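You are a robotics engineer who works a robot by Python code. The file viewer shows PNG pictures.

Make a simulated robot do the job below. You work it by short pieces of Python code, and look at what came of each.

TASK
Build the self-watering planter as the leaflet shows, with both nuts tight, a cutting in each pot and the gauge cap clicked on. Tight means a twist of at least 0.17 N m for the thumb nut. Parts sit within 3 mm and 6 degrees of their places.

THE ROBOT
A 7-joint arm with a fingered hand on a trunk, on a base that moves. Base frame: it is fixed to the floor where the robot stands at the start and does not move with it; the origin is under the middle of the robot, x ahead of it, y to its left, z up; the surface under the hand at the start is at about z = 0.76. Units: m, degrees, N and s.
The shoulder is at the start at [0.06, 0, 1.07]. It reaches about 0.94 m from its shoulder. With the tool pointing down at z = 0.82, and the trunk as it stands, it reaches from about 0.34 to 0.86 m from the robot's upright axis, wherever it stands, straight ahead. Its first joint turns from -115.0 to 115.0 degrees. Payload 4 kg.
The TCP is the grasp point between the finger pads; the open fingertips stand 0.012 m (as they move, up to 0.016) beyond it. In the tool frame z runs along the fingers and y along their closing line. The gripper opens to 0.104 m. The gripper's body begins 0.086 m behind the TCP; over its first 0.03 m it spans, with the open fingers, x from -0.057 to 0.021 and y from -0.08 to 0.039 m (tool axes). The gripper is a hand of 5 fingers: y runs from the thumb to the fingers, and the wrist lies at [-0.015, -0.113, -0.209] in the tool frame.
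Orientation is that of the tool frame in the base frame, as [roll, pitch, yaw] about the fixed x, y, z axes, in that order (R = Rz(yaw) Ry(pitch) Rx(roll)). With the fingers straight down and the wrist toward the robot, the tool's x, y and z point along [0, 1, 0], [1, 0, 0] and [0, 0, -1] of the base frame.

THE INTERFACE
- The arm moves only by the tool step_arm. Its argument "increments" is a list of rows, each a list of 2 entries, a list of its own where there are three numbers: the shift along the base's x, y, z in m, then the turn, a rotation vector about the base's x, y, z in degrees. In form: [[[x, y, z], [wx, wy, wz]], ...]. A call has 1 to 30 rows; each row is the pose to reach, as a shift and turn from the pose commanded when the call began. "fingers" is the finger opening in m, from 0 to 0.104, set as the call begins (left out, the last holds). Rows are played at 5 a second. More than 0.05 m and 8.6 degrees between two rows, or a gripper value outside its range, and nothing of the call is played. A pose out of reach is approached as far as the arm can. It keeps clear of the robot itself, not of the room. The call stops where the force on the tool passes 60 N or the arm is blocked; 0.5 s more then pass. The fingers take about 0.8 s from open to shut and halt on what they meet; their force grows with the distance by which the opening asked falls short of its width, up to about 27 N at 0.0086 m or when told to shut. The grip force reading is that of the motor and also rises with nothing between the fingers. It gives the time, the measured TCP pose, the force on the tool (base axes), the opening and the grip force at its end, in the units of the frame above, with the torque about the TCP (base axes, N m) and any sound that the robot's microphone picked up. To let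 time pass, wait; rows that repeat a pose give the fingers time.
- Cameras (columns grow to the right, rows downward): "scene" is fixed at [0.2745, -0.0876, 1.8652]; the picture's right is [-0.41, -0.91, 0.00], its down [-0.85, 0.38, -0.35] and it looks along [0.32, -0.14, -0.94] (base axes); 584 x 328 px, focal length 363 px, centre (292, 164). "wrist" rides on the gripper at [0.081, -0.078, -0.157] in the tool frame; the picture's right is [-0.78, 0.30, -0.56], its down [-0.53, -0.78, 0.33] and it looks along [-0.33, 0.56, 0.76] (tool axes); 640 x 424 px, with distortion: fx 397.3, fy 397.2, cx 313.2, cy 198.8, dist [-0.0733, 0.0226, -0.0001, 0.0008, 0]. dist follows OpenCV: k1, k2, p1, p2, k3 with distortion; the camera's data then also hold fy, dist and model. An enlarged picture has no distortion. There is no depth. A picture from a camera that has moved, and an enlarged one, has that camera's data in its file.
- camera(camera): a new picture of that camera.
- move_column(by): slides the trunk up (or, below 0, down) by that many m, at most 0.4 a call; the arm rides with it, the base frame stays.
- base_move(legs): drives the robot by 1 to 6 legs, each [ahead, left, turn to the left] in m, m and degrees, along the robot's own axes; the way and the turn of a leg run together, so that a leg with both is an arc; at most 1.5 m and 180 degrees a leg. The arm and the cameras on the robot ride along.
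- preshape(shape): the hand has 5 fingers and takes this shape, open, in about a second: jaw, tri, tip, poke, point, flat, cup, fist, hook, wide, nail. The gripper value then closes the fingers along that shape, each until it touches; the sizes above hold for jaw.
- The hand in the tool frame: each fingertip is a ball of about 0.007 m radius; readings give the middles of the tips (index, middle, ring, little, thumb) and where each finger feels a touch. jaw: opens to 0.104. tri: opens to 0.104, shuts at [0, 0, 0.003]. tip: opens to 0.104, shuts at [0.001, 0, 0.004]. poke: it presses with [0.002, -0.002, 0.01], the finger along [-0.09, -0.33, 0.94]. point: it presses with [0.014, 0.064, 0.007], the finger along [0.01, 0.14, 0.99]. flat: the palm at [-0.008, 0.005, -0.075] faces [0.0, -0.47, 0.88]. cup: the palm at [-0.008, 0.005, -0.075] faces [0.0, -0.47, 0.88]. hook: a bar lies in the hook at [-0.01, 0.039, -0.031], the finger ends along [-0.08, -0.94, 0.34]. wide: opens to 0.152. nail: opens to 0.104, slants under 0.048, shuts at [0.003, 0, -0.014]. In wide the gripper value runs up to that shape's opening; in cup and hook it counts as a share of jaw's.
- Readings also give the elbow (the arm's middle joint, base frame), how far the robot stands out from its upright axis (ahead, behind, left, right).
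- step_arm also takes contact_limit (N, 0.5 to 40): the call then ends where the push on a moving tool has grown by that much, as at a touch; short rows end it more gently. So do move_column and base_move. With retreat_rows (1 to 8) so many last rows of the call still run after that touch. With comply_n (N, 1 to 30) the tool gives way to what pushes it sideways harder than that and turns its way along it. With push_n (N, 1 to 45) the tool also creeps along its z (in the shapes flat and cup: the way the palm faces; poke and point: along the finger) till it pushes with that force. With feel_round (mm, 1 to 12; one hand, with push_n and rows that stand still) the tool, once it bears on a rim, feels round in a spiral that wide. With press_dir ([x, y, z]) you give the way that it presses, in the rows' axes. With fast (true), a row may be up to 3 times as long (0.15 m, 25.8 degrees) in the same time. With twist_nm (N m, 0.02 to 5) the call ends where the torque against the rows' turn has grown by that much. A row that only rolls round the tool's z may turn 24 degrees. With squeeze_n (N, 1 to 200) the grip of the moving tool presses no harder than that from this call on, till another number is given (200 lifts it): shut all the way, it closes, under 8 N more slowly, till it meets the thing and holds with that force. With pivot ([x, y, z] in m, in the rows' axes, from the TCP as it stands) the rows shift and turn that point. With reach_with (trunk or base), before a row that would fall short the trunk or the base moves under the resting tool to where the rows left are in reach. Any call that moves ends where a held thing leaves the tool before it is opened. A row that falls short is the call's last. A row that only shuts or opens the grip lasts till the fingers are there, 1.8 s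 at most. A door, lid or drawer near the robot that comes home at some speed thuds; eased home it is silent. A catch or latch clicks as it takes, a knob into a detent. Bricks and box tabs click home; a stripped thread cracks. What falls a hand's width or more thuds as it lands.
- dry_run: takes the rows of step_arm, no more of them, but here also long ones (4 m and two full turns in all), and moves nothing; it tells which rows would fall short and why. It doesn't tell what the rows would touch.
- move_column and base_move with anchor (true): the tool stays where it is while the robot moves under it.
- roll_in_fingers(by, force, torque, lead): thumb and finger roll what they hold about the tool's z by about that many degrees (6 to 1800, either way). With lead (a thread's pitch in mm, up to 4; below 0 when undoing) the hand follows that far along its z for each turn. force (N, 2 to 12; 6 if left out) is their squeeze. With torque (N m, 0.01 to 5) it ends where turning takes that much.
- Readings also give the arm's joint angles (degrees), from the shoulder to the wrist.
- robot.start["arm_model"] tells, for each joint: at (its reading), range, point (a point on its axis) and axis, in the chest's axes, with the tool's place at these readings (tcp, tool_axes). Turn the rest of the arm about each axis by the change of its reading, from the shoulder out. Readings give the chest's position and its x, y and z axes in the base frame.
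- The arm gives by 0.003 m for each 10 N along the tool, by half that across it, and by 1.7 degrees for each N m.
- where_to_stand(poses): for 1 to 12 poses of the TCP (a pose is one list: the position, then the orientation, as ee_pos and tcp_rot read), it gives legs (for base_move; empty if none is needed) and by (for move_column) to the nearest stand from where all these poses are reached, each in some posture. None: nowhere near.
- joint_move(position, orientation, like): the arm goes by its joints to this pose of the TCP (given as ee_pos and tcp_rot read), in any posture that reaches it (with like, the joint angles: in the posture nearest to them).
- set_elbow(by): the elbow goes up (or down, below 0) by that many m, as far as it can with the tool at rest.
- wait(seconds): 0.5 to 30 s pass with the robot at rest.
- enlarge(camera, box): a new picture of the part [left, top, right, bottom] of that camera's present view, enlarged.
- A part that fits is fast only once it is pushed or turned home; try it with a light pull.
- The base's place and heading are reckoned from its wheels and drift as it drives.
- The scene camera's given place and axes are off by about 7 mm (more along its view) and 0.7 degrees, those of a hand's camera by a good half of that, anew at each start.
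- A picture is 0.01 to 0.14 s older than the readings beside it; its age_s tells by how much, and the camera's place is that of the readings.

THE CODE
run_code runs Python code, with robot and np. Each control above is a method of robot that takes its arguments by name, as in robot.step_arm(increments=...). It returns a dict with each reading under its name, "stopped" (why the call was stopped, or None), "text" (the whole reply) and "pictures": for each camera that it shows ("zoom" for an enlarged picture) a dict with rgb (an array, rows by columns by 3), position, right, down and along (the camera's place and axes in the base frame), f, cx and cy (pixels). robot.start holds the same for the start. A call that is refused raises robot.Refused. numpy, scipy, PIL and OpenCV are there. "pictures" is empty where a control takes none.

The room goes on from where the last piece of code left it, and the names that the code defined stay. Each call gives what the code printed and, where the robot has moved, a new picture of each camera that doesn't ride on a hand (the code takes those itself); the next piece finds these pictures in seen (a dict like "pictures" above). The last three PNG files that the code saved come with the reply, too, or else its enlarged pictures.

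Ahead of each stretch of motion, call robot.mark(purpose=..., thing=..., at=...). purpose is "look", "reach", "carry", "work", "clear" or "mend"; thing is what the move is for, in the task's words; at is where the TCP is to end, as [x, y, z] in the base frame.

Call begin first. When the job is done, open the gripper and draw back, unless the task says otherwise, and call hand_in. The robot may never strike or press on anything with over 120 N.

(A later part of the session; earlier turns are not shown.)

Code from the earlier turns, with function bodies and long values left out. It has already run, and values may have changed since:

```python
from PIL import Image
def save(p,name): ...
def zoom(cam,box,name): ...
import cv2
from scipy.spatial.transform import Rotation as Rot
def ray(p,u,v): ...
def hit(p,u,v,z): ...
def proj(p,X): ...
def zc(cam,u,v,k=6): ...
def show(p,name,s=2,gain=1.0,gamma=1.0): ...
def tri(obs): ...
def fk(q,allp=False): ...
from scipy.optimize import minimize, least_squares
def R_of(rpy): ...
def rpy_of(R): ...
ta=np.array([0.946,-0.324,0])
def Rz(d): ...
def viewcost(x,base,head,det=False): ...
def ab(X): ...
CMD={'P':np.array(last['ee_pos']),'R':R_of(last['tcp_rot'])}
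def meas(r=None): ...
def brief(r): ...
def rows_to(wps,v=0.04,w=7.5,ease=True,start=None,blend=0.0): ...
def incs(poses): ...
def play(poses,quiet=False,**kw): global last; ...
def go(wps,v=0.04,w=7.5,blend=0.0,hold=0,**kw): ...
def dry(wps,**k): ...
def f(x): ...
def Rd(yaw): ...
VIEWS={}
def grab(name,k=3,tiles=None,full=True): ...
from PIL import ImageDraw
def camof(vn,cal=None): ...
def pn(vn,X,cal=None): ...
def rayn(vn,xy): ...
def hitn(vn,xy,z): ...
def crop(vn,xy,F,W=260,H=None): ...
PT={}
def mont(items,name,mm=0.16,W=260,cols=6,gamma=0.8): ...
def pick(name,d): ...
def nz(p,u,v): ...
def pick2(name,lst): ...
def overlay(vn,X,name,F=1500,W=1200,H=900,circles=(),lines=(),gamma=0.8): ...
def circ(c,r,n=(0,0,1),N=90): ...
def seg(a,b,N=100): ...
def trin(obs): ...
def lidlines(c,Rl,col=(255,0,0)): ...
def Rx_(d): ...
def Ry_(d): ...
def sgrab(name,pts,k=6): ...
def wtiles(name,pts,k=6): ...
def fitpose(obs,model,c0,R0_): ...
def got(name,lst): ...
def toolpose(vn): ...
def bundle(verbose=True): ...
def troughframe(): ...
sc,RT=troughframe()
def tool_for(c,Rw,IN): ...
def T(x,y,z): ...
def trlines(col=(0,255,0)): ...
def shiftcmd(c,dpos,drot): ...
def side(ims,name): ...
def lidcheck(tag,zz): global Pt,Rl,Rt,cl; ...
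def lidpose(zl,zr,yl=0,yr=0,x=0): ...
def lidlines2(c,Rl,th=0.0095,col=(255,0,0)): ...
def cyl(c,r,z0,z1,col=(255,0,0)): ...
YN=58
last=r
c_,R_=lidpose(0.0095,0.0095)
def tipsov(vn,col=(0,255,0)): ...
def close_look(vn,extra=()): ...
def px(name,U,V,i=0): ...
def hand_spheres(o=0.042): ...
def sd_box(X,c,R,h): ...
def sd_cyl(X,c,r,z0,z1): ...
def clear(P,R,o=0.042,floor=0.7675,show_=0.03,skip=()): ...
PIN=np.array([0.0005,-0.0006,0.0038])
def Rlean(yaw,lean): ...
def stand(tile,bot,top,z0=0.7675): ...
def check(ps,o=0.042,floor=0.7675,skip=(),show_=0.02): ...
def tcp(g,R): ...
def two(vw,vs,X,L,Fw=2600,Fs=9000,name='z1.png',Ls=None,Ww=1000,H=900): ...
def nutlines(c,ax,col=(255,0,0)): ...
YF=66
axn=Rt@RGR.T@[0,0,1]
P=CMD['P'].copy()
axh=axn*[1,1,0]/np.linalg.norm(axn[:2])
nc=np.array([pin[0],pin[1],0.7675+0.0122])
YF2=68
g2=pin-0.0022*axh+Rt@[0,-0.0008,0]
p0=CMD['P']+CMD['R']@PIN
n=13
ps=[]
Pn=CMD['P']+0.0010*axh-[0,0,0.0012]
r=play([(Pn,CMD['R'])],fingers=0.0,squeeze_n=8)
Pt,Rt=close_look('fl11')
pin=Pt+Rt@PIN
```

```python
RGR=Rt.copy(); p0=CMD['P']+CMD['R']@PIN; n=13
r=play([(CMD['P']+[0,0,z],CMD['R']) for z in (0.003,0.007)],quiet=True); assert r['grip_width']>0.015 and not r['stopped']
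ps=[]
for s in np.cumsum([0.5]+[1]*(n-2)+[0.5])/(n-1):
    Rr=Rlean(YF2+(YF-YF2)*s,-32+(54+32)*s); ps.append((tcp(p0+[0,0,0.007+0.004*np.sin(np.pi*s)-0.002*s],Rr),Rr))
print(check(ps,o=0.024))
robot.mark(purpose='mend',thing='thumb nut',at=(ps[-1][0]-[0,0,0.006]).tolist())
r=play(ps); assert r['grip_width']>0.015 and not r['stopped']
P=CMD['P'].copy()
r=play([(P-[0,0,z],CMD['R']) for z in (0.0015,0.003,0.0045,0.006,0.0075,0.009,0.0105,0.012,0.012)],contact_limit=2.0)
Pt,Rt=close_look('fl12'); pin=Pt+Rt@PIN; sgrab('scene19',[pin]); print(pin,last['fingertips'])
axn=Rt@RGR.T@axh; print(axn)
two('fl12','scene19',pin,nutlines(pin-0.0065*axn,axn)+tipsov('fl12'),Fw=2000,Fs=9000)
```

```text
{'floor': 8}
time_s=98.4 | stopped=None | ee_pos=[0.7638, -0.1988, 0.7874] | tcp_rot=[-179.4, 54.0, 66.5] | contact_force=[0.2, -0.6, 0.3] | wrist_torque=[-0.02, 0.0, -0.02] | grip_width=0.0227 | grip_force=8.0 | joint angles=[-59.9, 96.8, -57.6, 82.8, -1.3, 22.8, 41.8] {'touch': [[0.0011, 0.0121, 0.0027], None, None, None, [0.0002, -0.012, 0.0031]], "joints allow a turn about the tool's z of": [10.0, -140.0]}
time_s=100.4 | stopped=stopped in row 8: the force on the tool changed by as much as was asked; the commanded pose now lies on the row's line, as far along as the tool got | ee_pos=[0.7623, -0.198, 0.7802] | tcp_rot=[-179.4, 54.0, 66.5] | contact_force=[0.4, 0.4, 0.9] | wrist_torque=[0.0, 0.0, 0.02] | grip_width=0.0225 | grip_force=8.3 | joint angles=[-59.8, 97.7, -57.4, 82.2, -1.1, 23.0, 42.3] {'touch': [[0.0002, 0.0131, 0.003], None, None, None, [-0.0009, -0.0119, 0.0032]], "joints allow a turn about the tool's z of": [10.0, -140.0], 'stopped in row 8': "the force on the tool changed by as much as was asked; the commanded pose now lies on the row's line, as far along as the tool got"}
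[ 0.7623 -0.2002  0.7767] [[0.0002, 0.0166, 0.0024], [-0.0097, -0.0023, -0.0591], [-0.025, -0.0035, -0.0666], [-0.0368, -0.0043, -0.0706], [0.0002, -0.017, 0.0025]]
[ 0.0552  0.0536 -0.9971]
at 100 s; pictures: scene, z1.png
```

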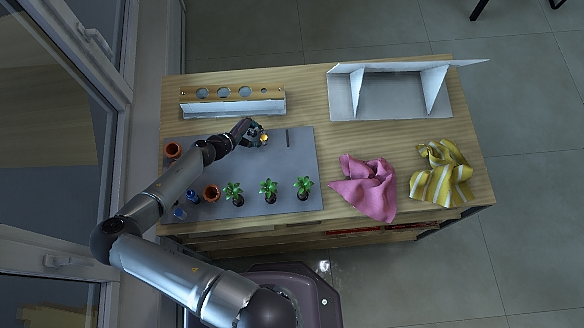

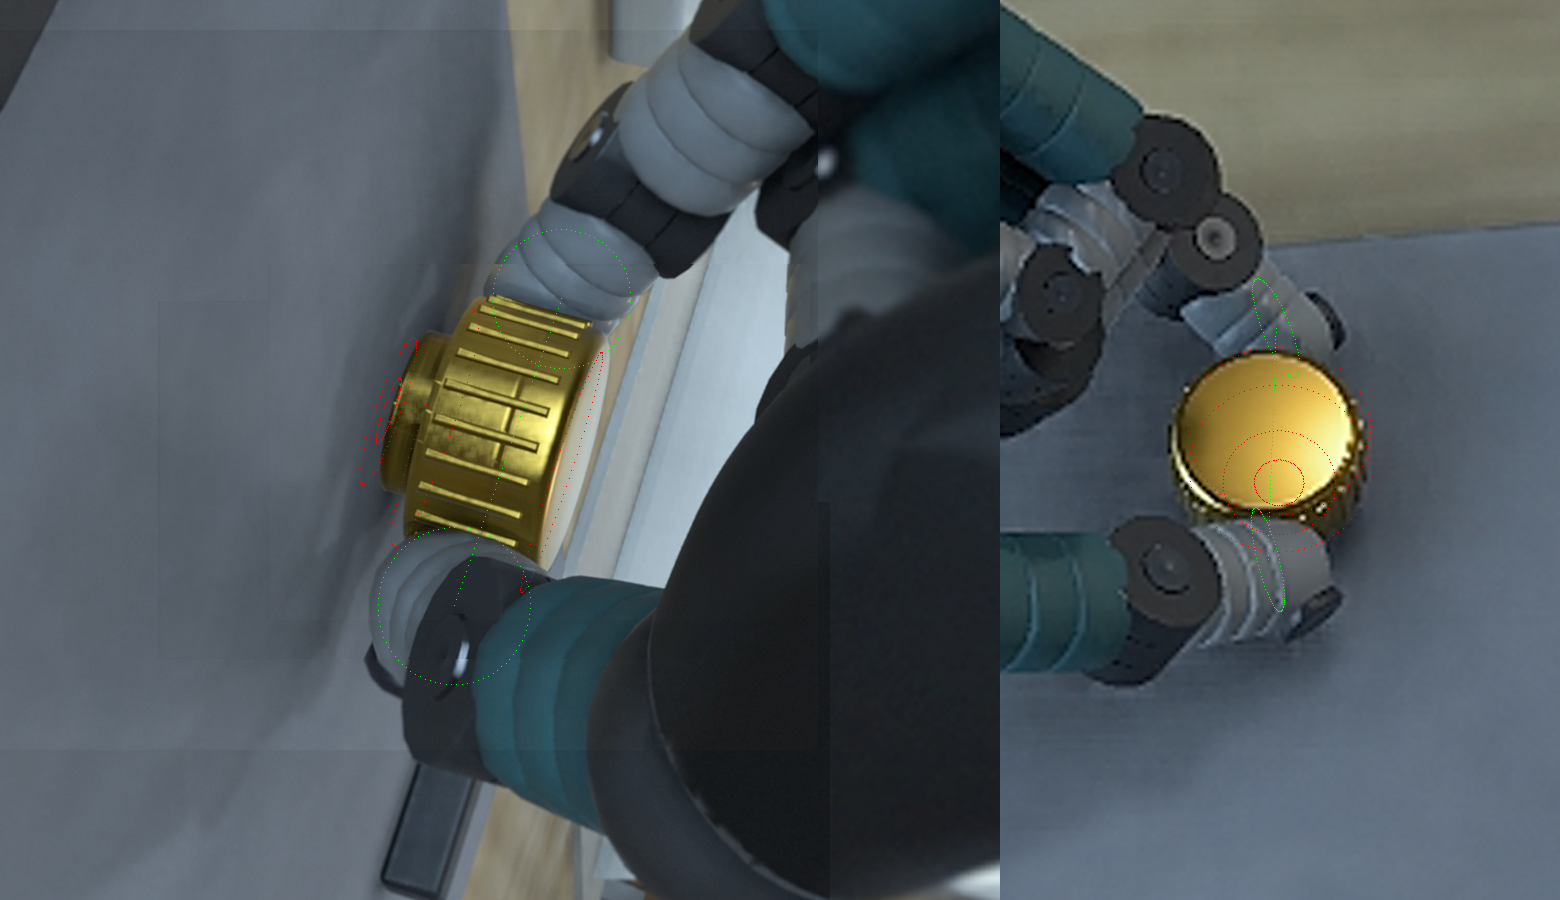

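```python
r=play([(CMD['P'],CMD['R'])],fingers=0.042,quiet=True)
p0=CMD['P']+CMD['R']@PIN; g3=np.array([pin[0],pin[1],pin[2]+0.0012])+0.0008*ta; n=9; ps=[]
for s in np.cumsum([0.5]+[1]*(n-2)+[0.5])/(n-1):
    Rr=Rlean(YF+(62-YF)*s,54*(1-s)); ps.append((tcp(p0+(g3-p0)*s,Rr),Rr))
robot.mark(purpose='reach',thing='thumb nut',at=ps[-1][0].tolist())
r=play(ps+[ps[-1]])
Pt,Rt=close_look('n2g'); pin=Pt+Rt@PIN; print(pin,g3,last['fingertips'])
DN=np.array([0,0,-1.0])
overlay('n2g',pin,'z1.png',F=2600,W=1000,H=900,lines=nutlines([pin[0],pin[1],0.7845],DN)+tipsov('n2g'));
```

```text
time_s=104.1 | stopped=None | ee_pos=[0.7632, -0.2032, 0.78] | tcp_rot=[179.7, 0.3, 61.9] | contact_force=[0.2, 0.5, 0.5] | wrist_torque=[0.0, 0.02, 0.0] | grip_width=0.0433 | grip_force=0.1 | joint angles=[-16.3, 63.9, -19.4, 99.2, -12.5, -17.8, 35.3] {"joints allow a turn about the tool's z of": [170.0, -350.0]}
[ 0.7646 -0.2012  0.778 ] [ 0.7631 -0.2005  0.7779] [[-0.0002, 0.0282, 0.004], [-0.0075, -0.0039, -0.0465], [-0.0254, -0.0072, -0.0552], [-0.0361, -0.0084, -0.062], [0.0003, -0.0291, 0.0038]]
at 104 s; pictures: scene, z1.png
```

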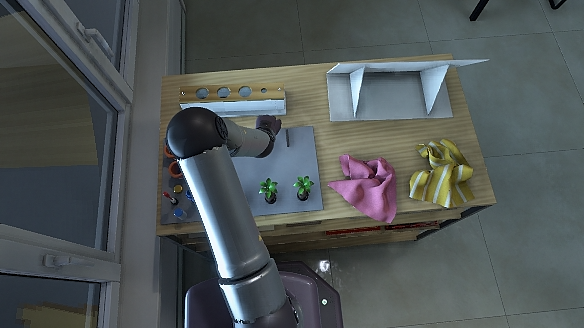

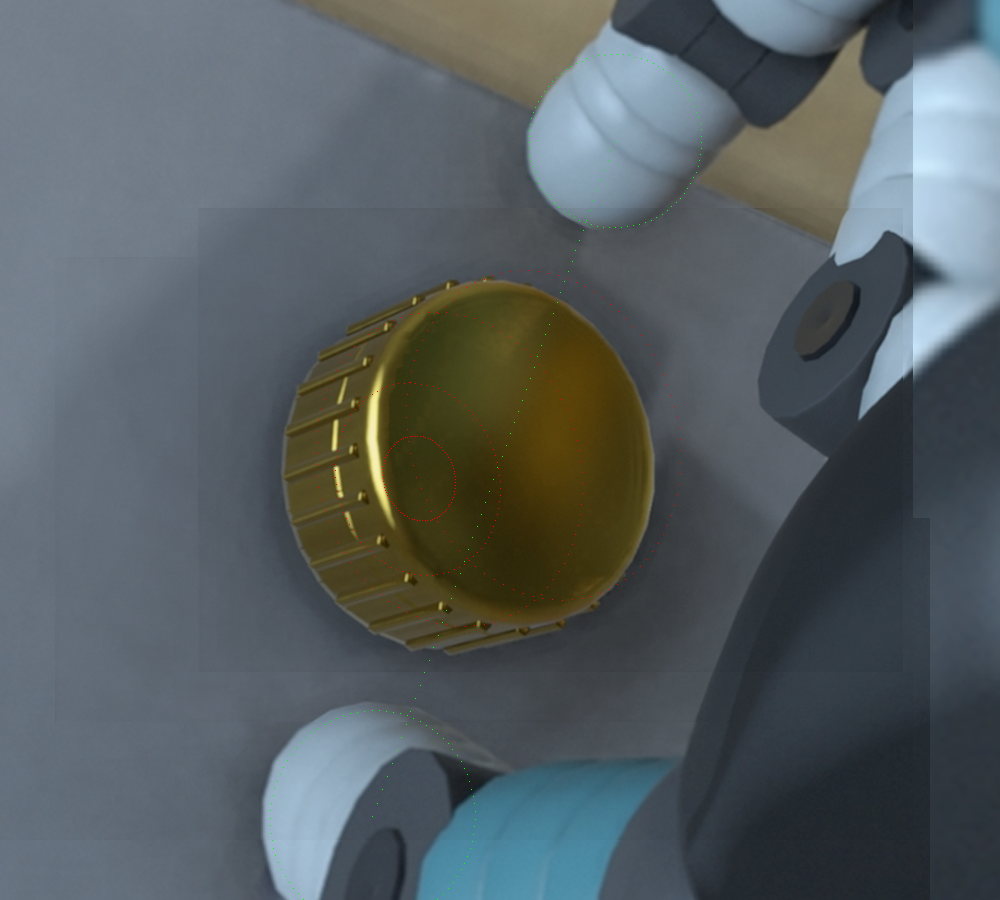

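```python
X=hitn(*px('z1.png',512,452),pin[2]+0.0065); e=Rt.T@(X-pin); print(e)
Pn=CMD['P']+Rt@[e[0]*0.9,e[1],0]
r=play([(Pn,CMD['R'])]*2,quiet=True)
r=play([(Pn,CMD['R'])],fingers=0.0,squeeze_n=8); print(r['fingertips'])
Pt,Rt=close_look('n2h'); pin=Pt+Rt@PIN; print(pin)
def nutlines(c,ax,col=(255,0,0)):
    c=np.array(c);ax=np.array(ax,float)
    return [(circ(c+0.0006*ax,0.0122,ax),col),(circ(c+0.0125*ax,0.0122,ax),col),(circ(c+0.0178*ax,0.0033,ax),col)]
overlay('n2h',pin,'z1.png',F=2600,W=1000,H=900,lines=nutlines(pin+[0,0,0.0065],DN)+tipsov('n2h'));
```

```text
[ 0.0023 -0.0028 -0.0065]
time_s=107.0 | stopped=None | ee_pos=[0.7623, -0.1991, 0.7814] | tcp_rot=[179.7, 0.2, 61.9] | contact_force=[-0.4, 0.2, 0.4] | wrist_torque=[0.03, 0.01, 0.01] | grip_width=0.0239 | grip_force=7.8 | joint angles=[-16.9, 63.8, -19.5, 99.7, -12.0, -18.0, 35.4] {'mean force': [0.18, 0.05, 0.13], 'touch': [[0.0005, 0.0127, 0.003], None, None, None, [0.0016, -0.0113, 0.0022]], "joints allow a turn about the tool's z of": [180.0, -350.0]}
[[-0.0001, 0.017, 0.0037], [-0.008, -0.004, -0.0542], [-0.0252, -0.0071, -0.062], [-0.0352, -0.0081, -0.0676], [-0.0001, -0.0172, 0.0017]]
[ 0.7627 -0.1991  0.7772]
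at 107 s; pictures: scene, z1.png
```

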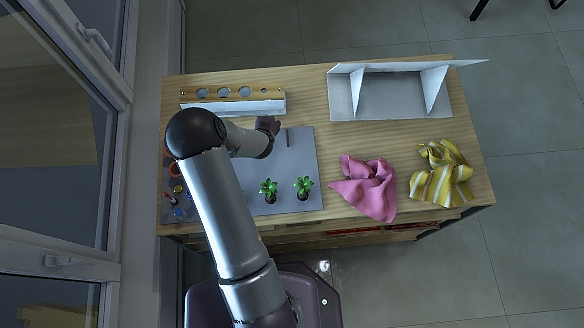

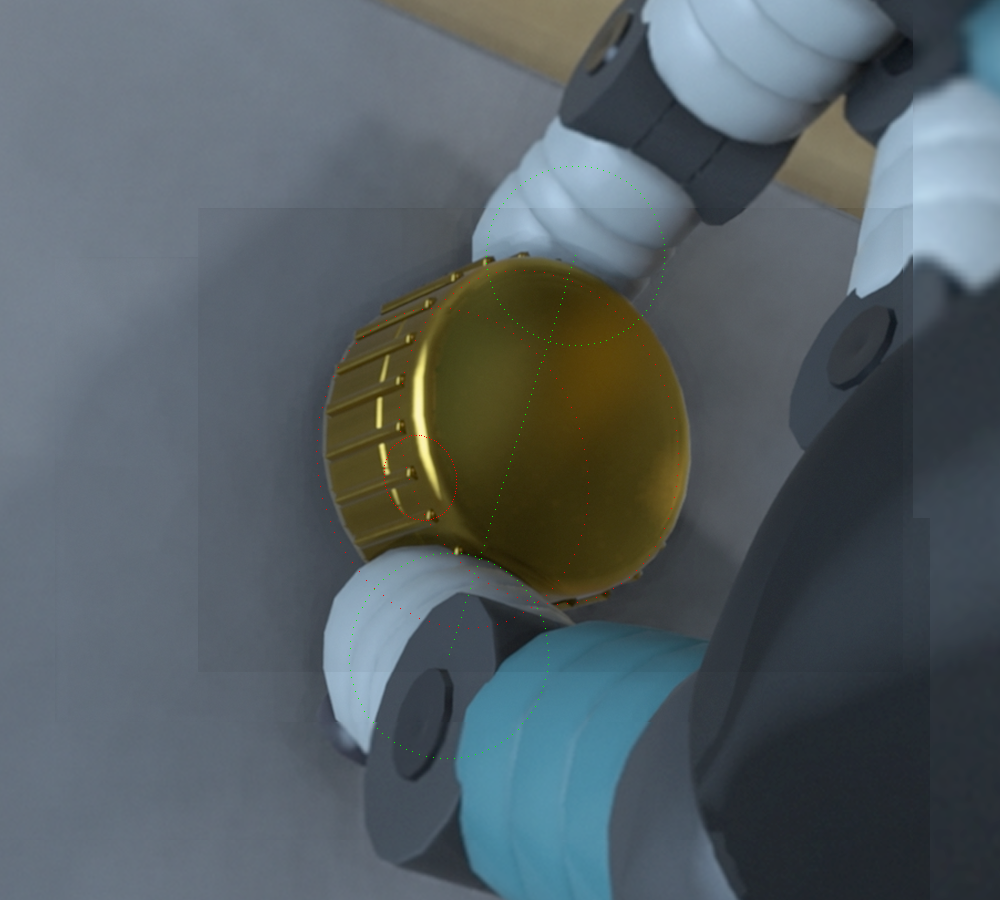

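```python
def intool(vn,xy,z):
    """point on the ray of xy with tool-frame z"""
    Pt_,Rt_=toolpose(vn); o,d=rayn(vn,xy); o=Rt_.T@(o-Pt_); d=Rt_.T@d; return o+d*(z-o[2])/d[2]
NIN=intool(*px('z1.png',553,427),-0.0027+0.0003); print(NIN)
robot.mark(purpose='carry',thing='thumb nut',at=[float(PT['sR'][0]),float(PT['sR'][1]),0.864])
Rn=Rd(YN); S0R=np.array([0.8735,-0.3027,0.851]); hov=S0R-Rn@[NIN[0],NIN[1],0]; hov[2]=0.8715
P=CMD['P'].copy()
r=play([(P+[0,0,z],CMD['R']) for z in (0.004,0.012)],quiet=True); assert r['grip_width']>0.015 and not r['stopped']
r=go([(P+[0,0,0.04],Rn),(P*0.65+hov*0.35+[0,0,0.068],Rn),(hov+[0,0,0.012],Rn),(hov,Rn)],v=0.024,blend=0.7,hold=2)
Pt,Rt=close_look('n2i',[PT['sR'],T(-0.104,0,0.01),T(-0.065,0,0.01),T(-0.15,-0.03,0.015)])
nt=Pt+Rt@NIN; print(Pt,nt)
def studlines(S,col=(0,255,0)): return [(circ(S,0.002),col),(circ(S-[0,0,0.0097],0.003),col)]
overlay('n2i',Pt+Rt@[0.025,0,0.01],'z1.png',F=2000,W=1500,H=1000,lines=nutlines(nt,DN)+studlines(nt*[1,1,0]+[0,0,0.851])+lidlines2(c_,R_,0.0104,(255,128,0)));
```

```text
[ 0.0001  0.0002 -0.0024]
time_s=110.6 | stopped=None | ee_pos=[0.8723, -0.3037, 0.8715] | tcp_rot=[179.9, 0.0, 57.6] | contact_force=[-0.2, -0.2, -1.4] | wrist_torque=[-0.07, -0.01, 0.04] | grip_width=0.0232 | grip_force=7.9 | joint angles=[3.2, 61.5, -2.8, 72.0, -18.6, 10.3, 26.9] {'mean force': [0.39, 0.03, -0.5], 'touch': [[0.0016, 0.013, 0.0031], None, None, None, [0.0011, -0.0125, 0.0016]], "joints allow a turn about the tool's z of": [90.0, -90.0]}
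[ 0.8724 -0.3046  0.8711] [ 0.8726 -0.3046  0.8735]
at 111 s; pictures: scene, z1.png
```

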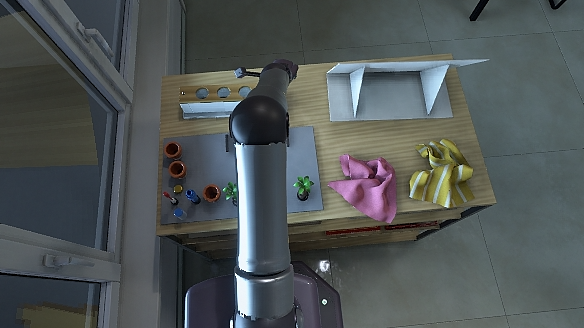

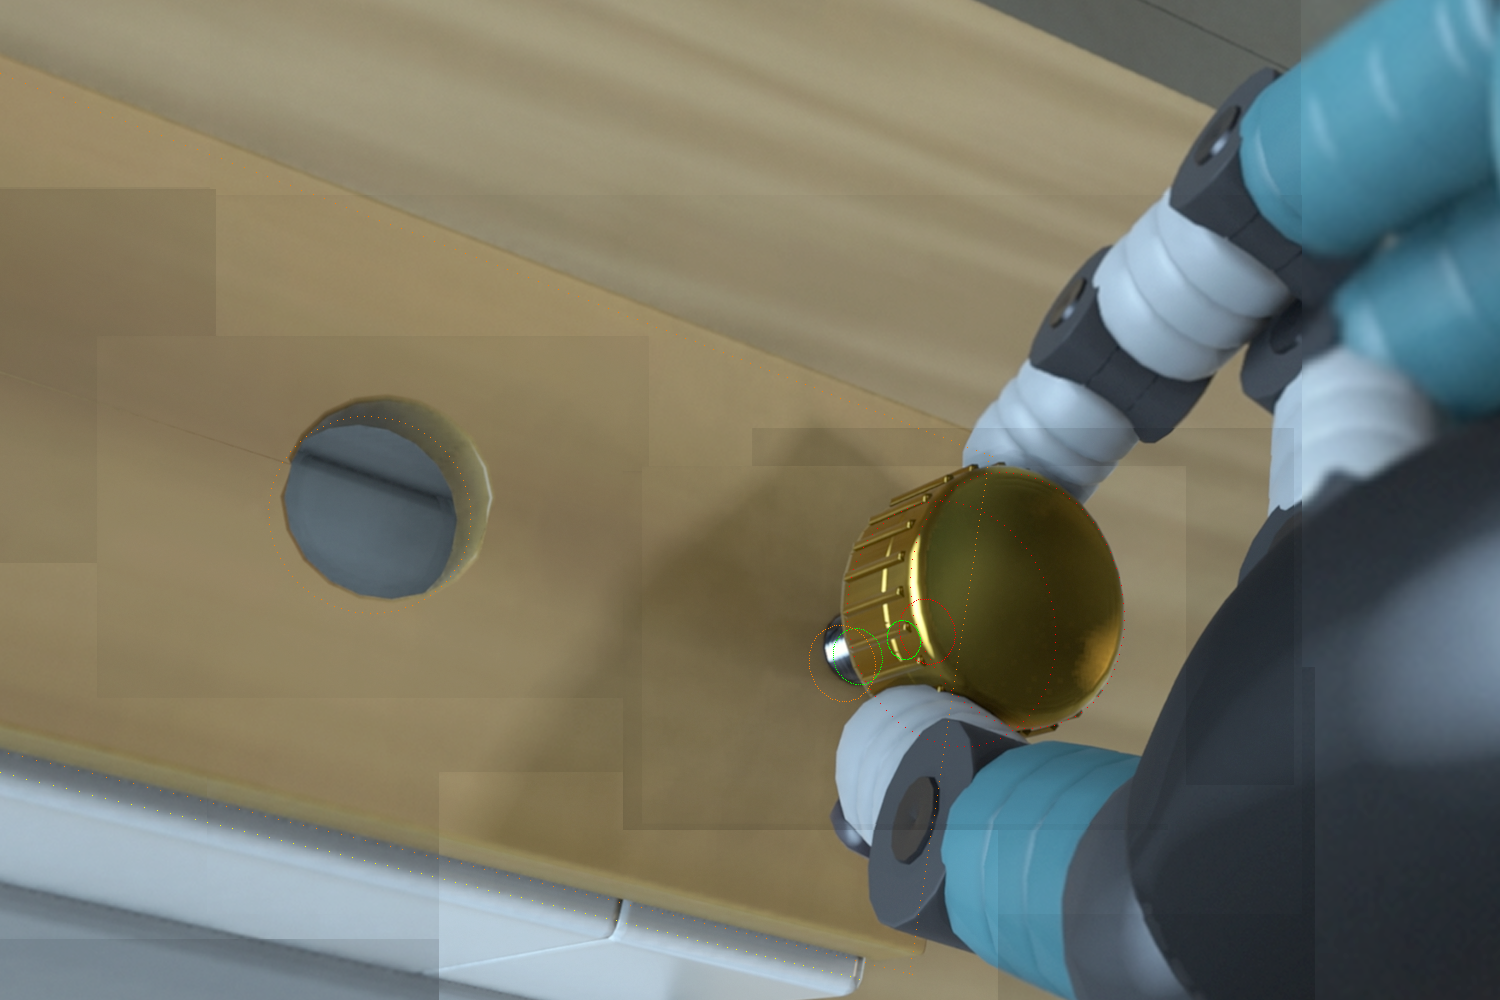

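```python
from scipy.ndimage import map_coordinates, gaussian_filter
_BIG={}
def bigimg(vn,F=1600):
    k=(vn,len(VIEWS[vn]['tiles']))
    if k not in _BIG:
        c=np.array([-0.28,0.03]); W,H=int(1.1*F),int(1.12*F)
        p=VIEWS[vn]['full']
        # one exposure: scale each tile to the full picture's brightness
        gx,gy=np.meshgrid(c[0]+(np.arange(W)+0.5-W/2)/F,c[1]+(np.arange(H)+0.5-H/2)/F)
        k1,k2,p1,p2,_=p['dist']; r2=gx*gx+gy*gy; s=1+k1*r2+k2*r2*r2
        x,y=gx*s+2*p1*gx*gy+p2*(r2+2*gx*gx),gy*s+p1*(r2+2*gy*gy)+2*p2*gx*gy
        base=cv2.remap(np.asarray(p['rgb']).astype(np.float32),(p['cx']+p['f']*x-0.5).astype(np.float32),(p['cy']+p['f']*y-0.5).astype(np.float32),cv2.INTER_LINEAR)
        acc=base*1e-4; ws=np.full((H,W),1e-4,np.float32)
        for t in VIEWS[vn]['tiles']:
            h,w=t['rgb'].shape[:2]; u=(t['cx']+t['f']*gx-0.5).astype(np.float32); v=(t['cy']+t['f']*gy-0.5).astype(np.float32)
            wt=np.clip(np.minimum(np.minimum(u,w-1-u),np.minimum(v,h-1-v))/40,0,1); m=(wt>0.5)&(base.sum(2)>0)
            if m.sum()<100: continue
            a=cv2.remap(np.asarray(t['rgb']).astype(np.float32),u,v,cv2.INTER_LINEAR); a*=base[m].mean(0)/a[m].mean(0)
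            wt=wt*(t['f']/1100)**3; acc+=a*wt[...,None]; ws+=wt
        _BIG.clear() if len(_BIG)>6 else None
        _BIG[k]=(acc/ws[...,None],c,F)
    return _BIG[k]
def arc(c,r,a0,a1,n=40):
    t=np.radians(np.linspace(a0,a1,n)); return np.array(c)+r*np.c_[np.cos(t),np.sin(t),0*t]
HP=np.array([[-0.16,-0.04],[0.3,-0.25],[0.3,0.56],[-0.05,0.50],[-0.19,0.42],[-0.19,0.2]],np.float32)
def edgefit(vn,curves,c0,R0_,name=None,sig_t=0.004,sig_r=0.004,steps=(30,14,7,4),poly=HP):
    """curves: list of Nx3 arrays in the object frame (or (array,radius-group)); returns object pose in the view's world"""
    img,c,F=bigimg(vn); H,W=img.shape[:2]; G=[gaussian_filter(img[...,k],1.2) for k in range(3)]
    x=np.zeros(6); cen=np.vstack(curves).mean(0)
    def pr(x,Q):
        Rr=Rot.from_rotvec(x[3:]).as_matrix()
        return (pn(vn,c0+R0_@cen+x[:3]+((Q-cen)@R0_.T)@Rr.T)-c)*F+[W/2-0.5,H/2-0.5]
    for wd in steps:
        M=[]
        for Q in curves:
            q=pr(x,Q); tg=np.gradient(q,axis=0); n=np.c_[-tg[:,1],tg[:,0]]; n/=np.linalg.norm(n,axis=1)[:,None]
            s=np.arange(-wd,wd+0.01,0.25)
            for i in range(len(Q)):
                xy=(q[i]-[W/2,H/2])/F+c
                if cv2.pointPolygonTest(poly,(float(xy[0]),float(xy[1])),False)>0 or not(wd<q[i,0]<W-wd and wd<q[i,1]<H-wd): continue
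                pts=q[i]+s[:,None]*n[i]; pf=np.array([map_coordinates(g_,[pts[:,1],pts[:,0]],order=1) for g_ in G])
                if pf.sum(0).min()<3: continue
                gr=np.linalg.norm(np.gradient(pf,0.25,axis=1),axis=0); j=gr.argmax()
                if 0<j<len(s)-1 and gr[j]>1.5: M.append((Q[i],pts[j],n[i]))
        Qs,Es,Ns=[np.array(a) for a in zip(*M)]
        f=lambda x:np.r_[((pr(x,Qs)-Es)*Ns).sum(1)/1.5,x[:3]/sig_t,x[3:]/sig_r*2]
        so=least_squares(f,x,x_scale=0.001,loss='cauchy',f_scale=max(1,wd/6)); x=so.x
    e=so.fun[:-6]*1.5; Rr=Rot.from_rotvec(x[3:]).as_matrix(); Rn=Rr@R0_; cn=c0+R0_@cen+x[:3]-Rn@cen
    print(vn,'n',len(e),'med px',np.median(np.abs(e)).round(2),'shift',(R0_.T@x[:3]*1000).round(2),'rot',np.degrees(R0_.T@x[3:]).round(2))
    if name:
        im=Image.fromarray(np.clip(img*1.2,0,255).astype(np.uint8)); dr=ImageDraw.Draw(im)
        for p_,q_ in zip(Es,pr(x,Qs)): dr.ellipse([p_[0]-1,p_[1]-1,p_[0]+1,p_[1]+1],fill=(0,255,0)); dr.ellipse([q_[0]-1,q_[1]-1,q_[0]+1,q_[1]+1],fill=(255,0,0))
        im.crop((0,300,W-300,H)).save(name)
    return cn,Rn
TH=0.0098
def lidcurves(x0,x1,va=135):
    """va: azimuth (lid frame) in which the camera looks"""
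    L=[seg([x0,0.0288,0],[x1,0.0288,0],80),seg([x0,-0.0288,TH],[x1,-0.0288,TH],80)]
    for xc,rr in ((-0.1038,0.0096),(-0.043,0.0216),(0.027,0.0216),(0.097,0.0216)):
        if x0<xc<x1:
            az=va if xc<-0.09 else va-30
            L+=[arc([xc,0,0],rr,az+105,az+255),arc([xc,0,TH],rr,az-55,az+55)]
    return L
LC0=T(0,0.0005,0.0095)
FITS={}
for vn in ('nut2d','nut2e','nut2f','n2i'):
    FITS[vn]=edgefit(vn,lidcurves(-0.168,-0.02)+[seg([-0.1696,-0.027,0],[-0.1696,0.027,0],30)],LC0,RT,name='z2.png' if vn=='n2i' else None)
```

```text
nut2d n 185 med px 0.63 shift [ 1.43 -1.98 -9.69] rot [ 3.88 -0.91  0.24]
nut2e n 166 med px 0.66 shift [ 0.4  -1.56 -7.09] rot [ 2.31 -0.27  0.1 ]
nut2f n 167 med px 0.7 shift [ 1.25 -1.18 -8.22] rot [ 1.67 -0.05  0.1 ]
n2i n 168 med px 0.52 shift [-0.18 -1.72 -6.44] rot [ 1.3  -0.44  0.17]
at 111 s; pictures: z2.png
```

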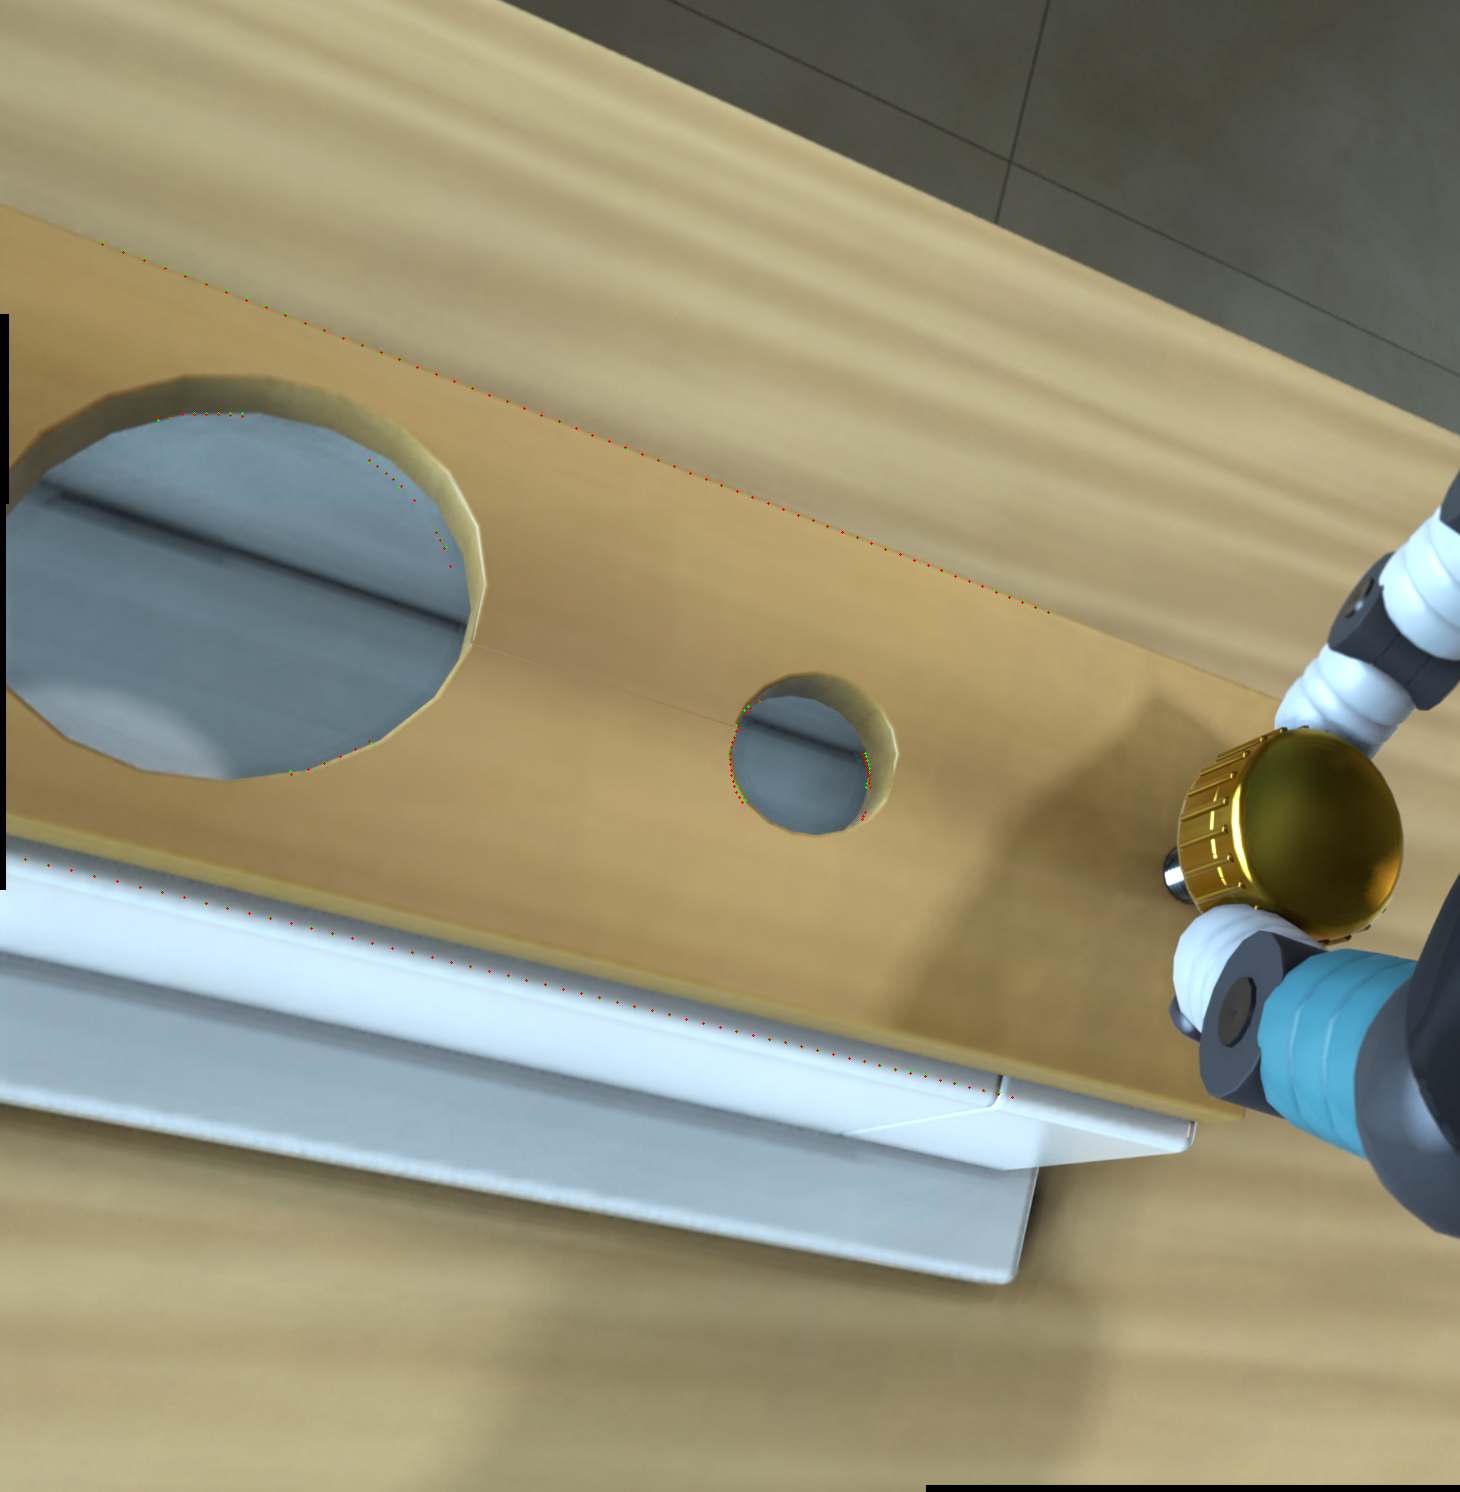

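```python
def lidcurves(x0,x1,C):
    """C: camera position in the lid frame"""
    L=[seg([x0,0.0288,0],[x1,0.0288,0],50)]
    for xc,rr in ((-0.1038,0.0096),(-0.0432,0.0216),(0.0270,0.0216),(0.0968,0.0216)):
        if x0<xc<x1:
            az=np.degrees(np.arctan2(-C[1],xc-C[0]))
            L+=[arc([xc,0,0],rr,az+115,az+245),arc([xc,0,TH],rr,az-60,az+60)]
    return L
def lidfit(vn,x0,x1,name=None):
    C=RT.T@(camof(vn)[0]-LC0)
    FITS[vn]=edgefit(vn,lidcurves(x0,x1,C),LC0,RT,name=name,sig_r=0.002); return FITS[vn]
for vn in ('nut2d','nut2e','nut2f','n2i'): lidfit(vn,-0.168,-0.02,name='z2.png' if vn=='n2i' else None)
xyS=pn('nut2d',toolpose('nut2d')[0]+toolpose('nut2d')[1]@[0.01,0,0.015])+np.array([473-500,632-500])/2400
cf,Rf=FITS['nut2d']; o,d_=rayn('nut2d',xyS); o=Rf.T@(o-cf); d_=Rf.T@d_; SRL=o+d_*(-0.0098-o[2])/d_[2]; print('stud in lid frame',SRL)
def studtool(vn,SL):
    cf,Rf=FITS[vn]; Pt_,Rt_=toolpose(vn); return Rt_.T@(cf+Rf@SL-Pt_)
for vn in ('nut2d','nut2e','nut2f','n2i'): print(vn,(studtool(vn,SRL)*1000).round(2))
print('nut bottom',(NIN+[0,0,0.0178])*1000)
```

```text
nut2d n 183 med px 0.78 shift [ 0.44  1.13 -2.09] rot [-0.92 -0.76  0.07]
nut2e n 167 med px 0.75 shift [-0.39  1.38 -1.28] rot [-0.87 -0.74  0.05]
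nut2f n 170 med px 0.79 shift [ 0.61  1.66 -2.94] rot [-0.88 -0.69  0.04]
n2i n 162 med px 0.69 shift [-0.88  1.17 -1.03] rot [-0.91 -0.68  0.05]
stud in lid frame [-0.1546 -0.0014 -0.0098]
nut2d [-0.43 -3.28 34.96]
nut2e [ 1.2  -3.13 12.86]
nut2f [ 3.13 -3.07  7.32]
n2i [ 2.16 -1.77 17.55]
nut bottom [ 0.1164  0.1612 15.4   ]
at 111 s; pictures: z2.png
```

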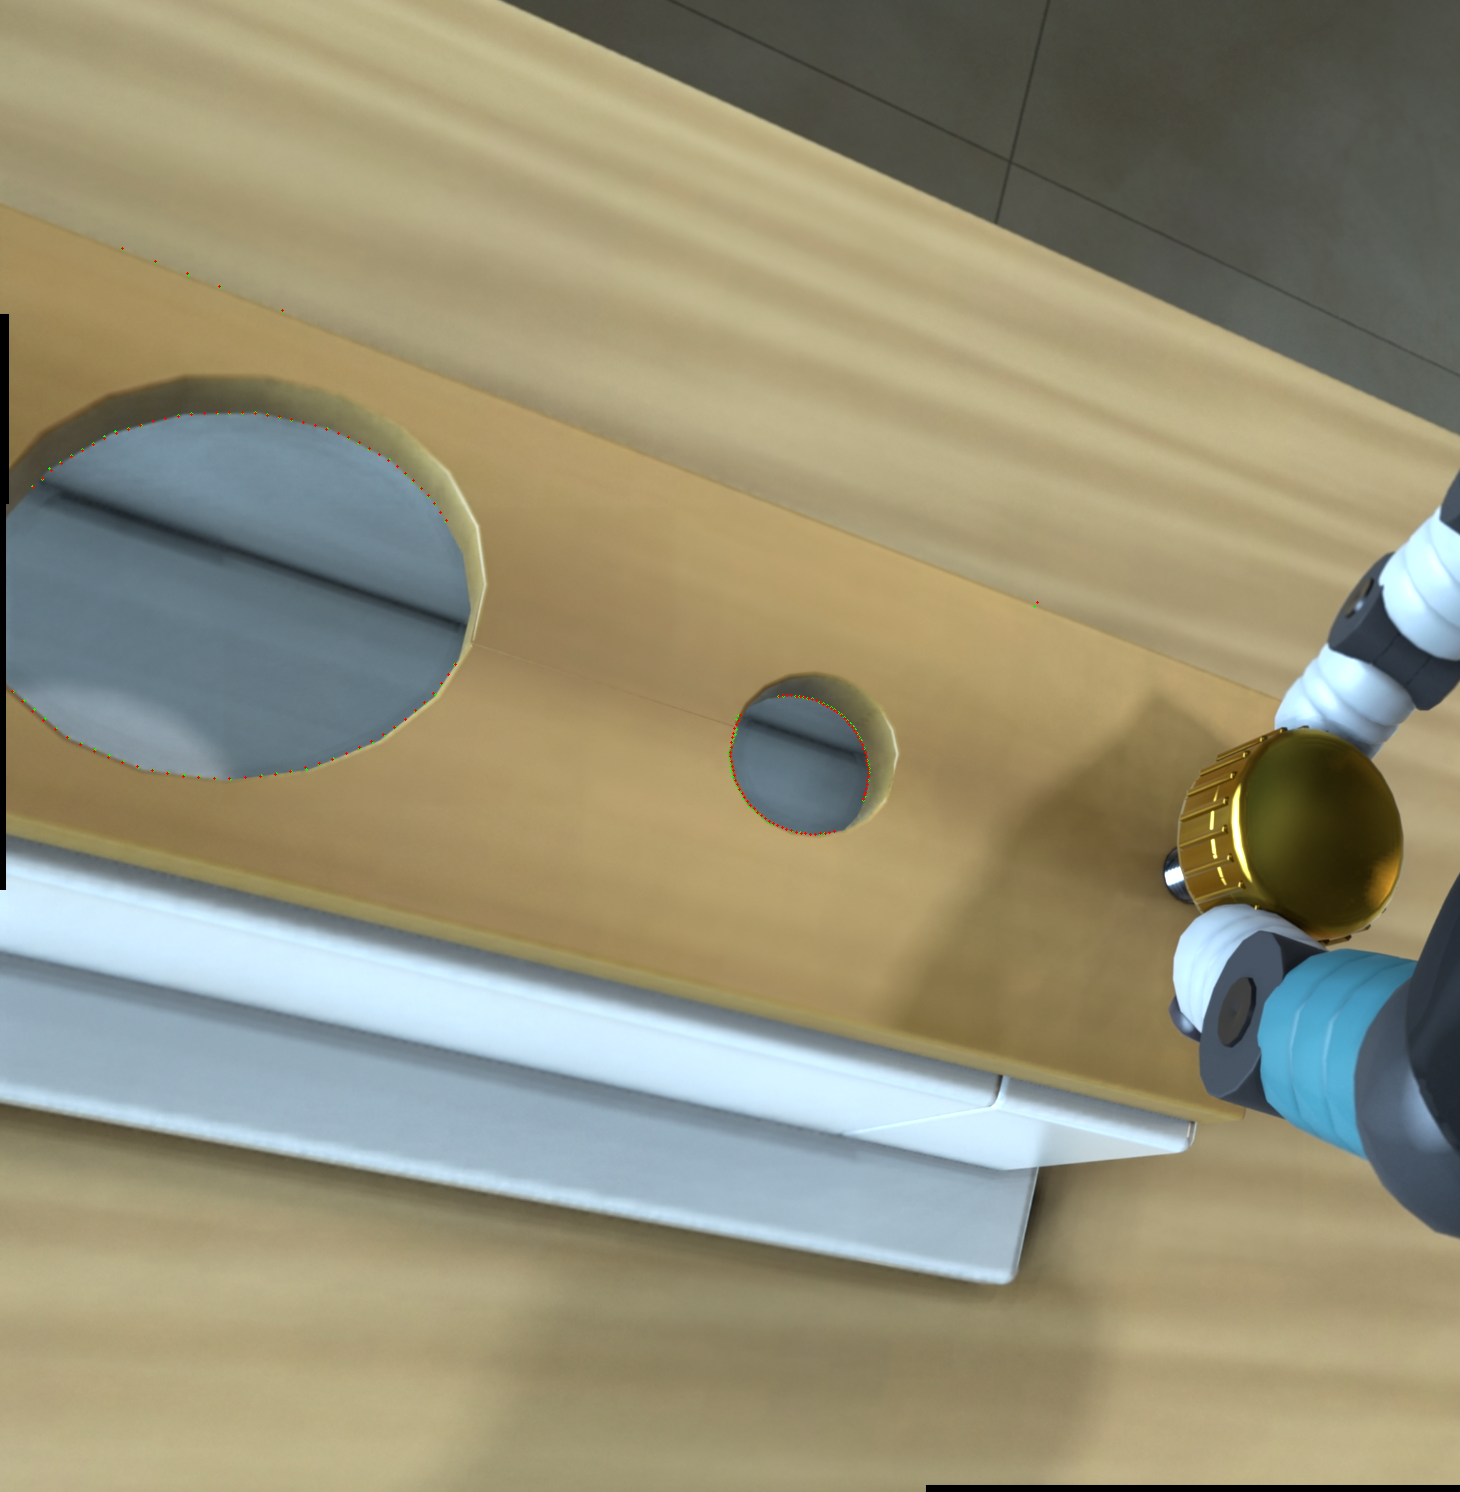

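```python
P=CMD['P'].copy()
r=play([(P-[0,0,z],CMD['R']) for z in (0.002,0.004,0.005,0.006,0.007,0.008,0.009,0.010,0.011,0.012,0.012)],contact_limit=1.8)
def nutlook(vn,side_='R'):
    global Pt,Rt,nt
    if side_=='R':
        Pt,Rt=close_look(vn,[PT['sR'],T(-0.104,0,0.01),T(-0.065,0,0.01),T(-0.15,-0.03,0.015)]); lidfit(vn,-0.168,-0.02); st=studtool(vn,SRL)
    C=Rt.T@(camof(vn)[0]-Pt); dr_=(st-C)/(st-C)[2]
    print('stud in tool',(st*1000).round(2),'+3.4:',((st+dr_*0.0034)*1000).round(2),'+5.4:',((st+dr_*0.0054)*1000).round(2),'TCP',Pt)
    nt=Pt+Rt@NIN
    overlay(vn,Pt+Rt@[0.003,0,0.008],'z1.png',F=3200,W=1000,H=900,lines=nutlines(nt,Rt[:,2])+studlines(Pt+Rt@(st+dr_*0.0044)))
nutlook('n2j')
```

```text
time_s=113.4 | stopped=None | ee_pos=[0.8744, -0.3025, 0.8579] | tcp_rot=[179.8, 0.0, 57.6] | contact_force=[-0.4, -1.4, -0.6] | wrist_torque=[-0.01, -0.01, 0.0] | grip_width=0.0233 | grip_force=8.3 | joint angles=[2.7, 63.0, -3.6, 71.4, -18.5, 9.2, 27.4] {'touch': [[0.0011, 0.0132, 0.0026], None, None, None, [0.0008, -0.0117, 0.001]], "joints allow a turn about the tool's z of": [90.0, -90.0]}
n2j n 178 med px 0.91 shift [-1.07  1.41 -1.89] rot [-0.83 -0.75  0.03]
stud in tool [ 1.53 -1.99  4.94] +3.4: [-0.12 -0.39  8.34] +5.4: [-1.09  0.56 10.34] TCP [ 0.8732 -0.3045  0.8595]
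at 113 s; pictures: scene, z1.png
```

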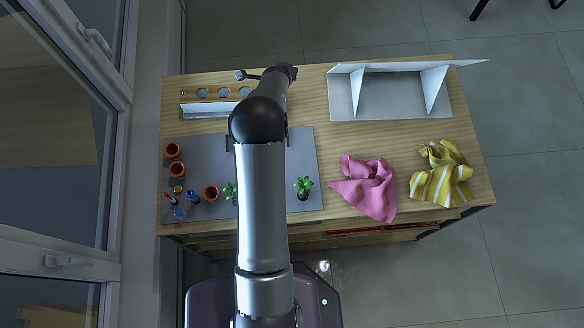

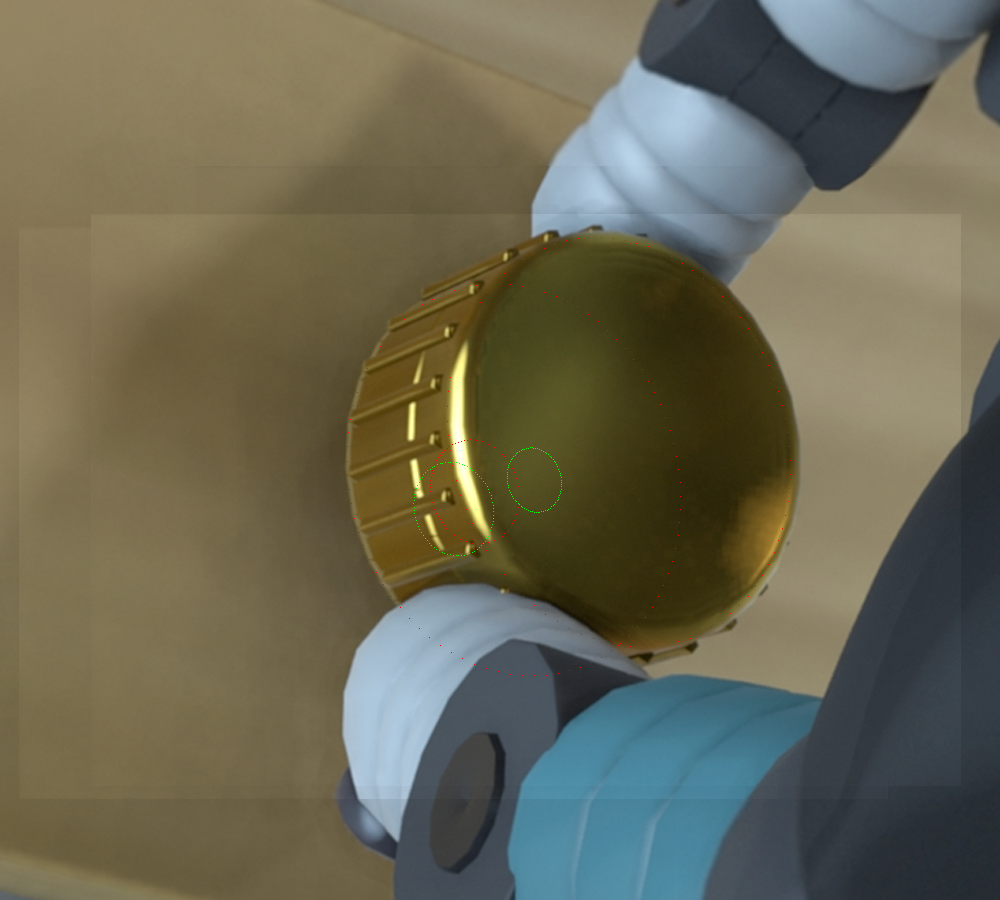

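```python
robot.mark(purpose='work',thing='thumb nut',at=[float(CMD['P'][0]),float(CMD['P'][1]),0.855])
P=CMD['P'].copy()
r=play([(P-[0,0,z],CMD['R']) for z in (0.001,0.002,0.003,0.004,0.005,0.006,0.006)],contact_limit=1.8)
nutlook('n2k')
```

```text
time_s=114.7 | stopped=stopped in row 4: the force on the tool changed by as much as was asked; the commanded pose now lies on the row's line, as far along as the tool got | ee_pos=[0.8749, -0.3024, 0.8578] | tcp_rot=[179.8, 0.0, 57.6] | contact_force=[-1.2, -0.9, -1.1] | wrist_torque=[-0.04, 0.02, -0.02] | grip_width=0.0221 | grip_force=8.1 | joint angles=[2.6, 63.1, -3.6, 71.3, -18.4, 9.3, 27.4] {'touch': [[0.0011, 0.0121, 0.003], None, None, None, [0.001, -0.0124, 0.0026]], "joints allow a turn about the tool's z of": [90.0, -90.0], 'stopped in row 4': "the force on the tool changed by as much as was asked; the commanded pose now lies on the row's line, as far along as the tool got"}
n2k n 175 med px 0.9 shift [-1.06  1.2  -1.98] rot [-0.94 -0.81  0.05]
stud in tool [ 1.1  -2.56  4.71] +3.4: [-0.55 -0.96  8.11] +5.4: [-1.53 -0.03 10.11] TCP [ 0.8736 -0.3043  0.8594]
at 115 s; pictures: scene, z1.png
```

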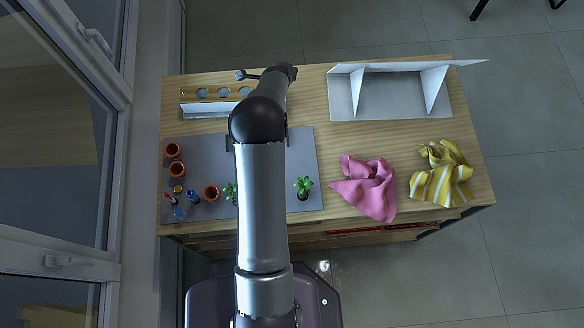

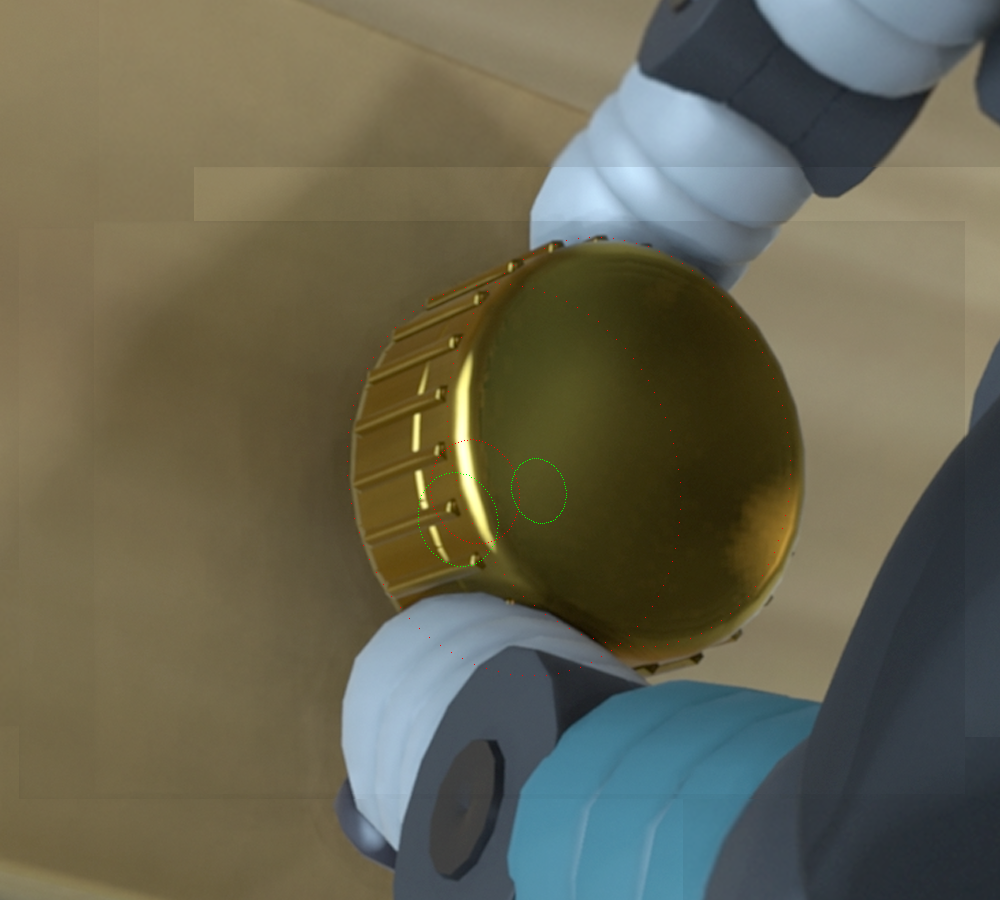

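```python
r=robot.roll_in_fingers(by=360,force=8,torque=0.24,lead=1.0); last=r; print(r['text']); CMD['P'],CMD['R']=meas()
nutlook('n2l')
```

```text
time_s: 133.3
ee_pos: [0.8743, -0.3017, 0.8575]
tcp_rot: [179.8, 0.0, 57.6]
contact_force: [0.0, 0.2, 0.2]
wrist_torque: [0.0, -0.02, 0.0]
grip_width: 0.0302
grip_force: 0.1
shape: tip
fingertips: [[0.005, 0.0212, 0.0036], [-0.0082, -0.0037, -0.0508], [-0.0248, -0.0051, -0.0587], [-0.0369, -0.0069, -0.0655], [-0.0048, -0.0216, 0.0037]]
joint angles: [2.6, 63.3, -3.6, 71.0, -18.4, 9.4, 27.4]
elbow: [0.5456, -0.144, 1.3117]
trunk travel left (down, up): [-0.735, 0.255]
robot x, y, heading: [0.1945, -0.0074, -19.3]
stands out: [0.788, 0.276, 0.276, 0.276]
chest position: [0.1983, -0.0089, 1.154]
chest axes: [[0.9457, -0.3251, -0.0022], [0.3251, 0.9457, -0.0005], [0.0023, -0.0003, 1.0]]
fingers rolled: 364.0
strokes: 9
n2l n 181 med px 1.02 shift [-0.43  1.48 -2.58] rot [-0.83 -0.74  0.01]
stud in tool [-0.14 -2.9   4.07] +3.4: [-1.83 -1.3   7.47] +5.4: [-2.82 -0.36  9.47] TCP [ 0.8751 -0.303   0.8593]
at 133 s; pictures: scene, z1.png
```

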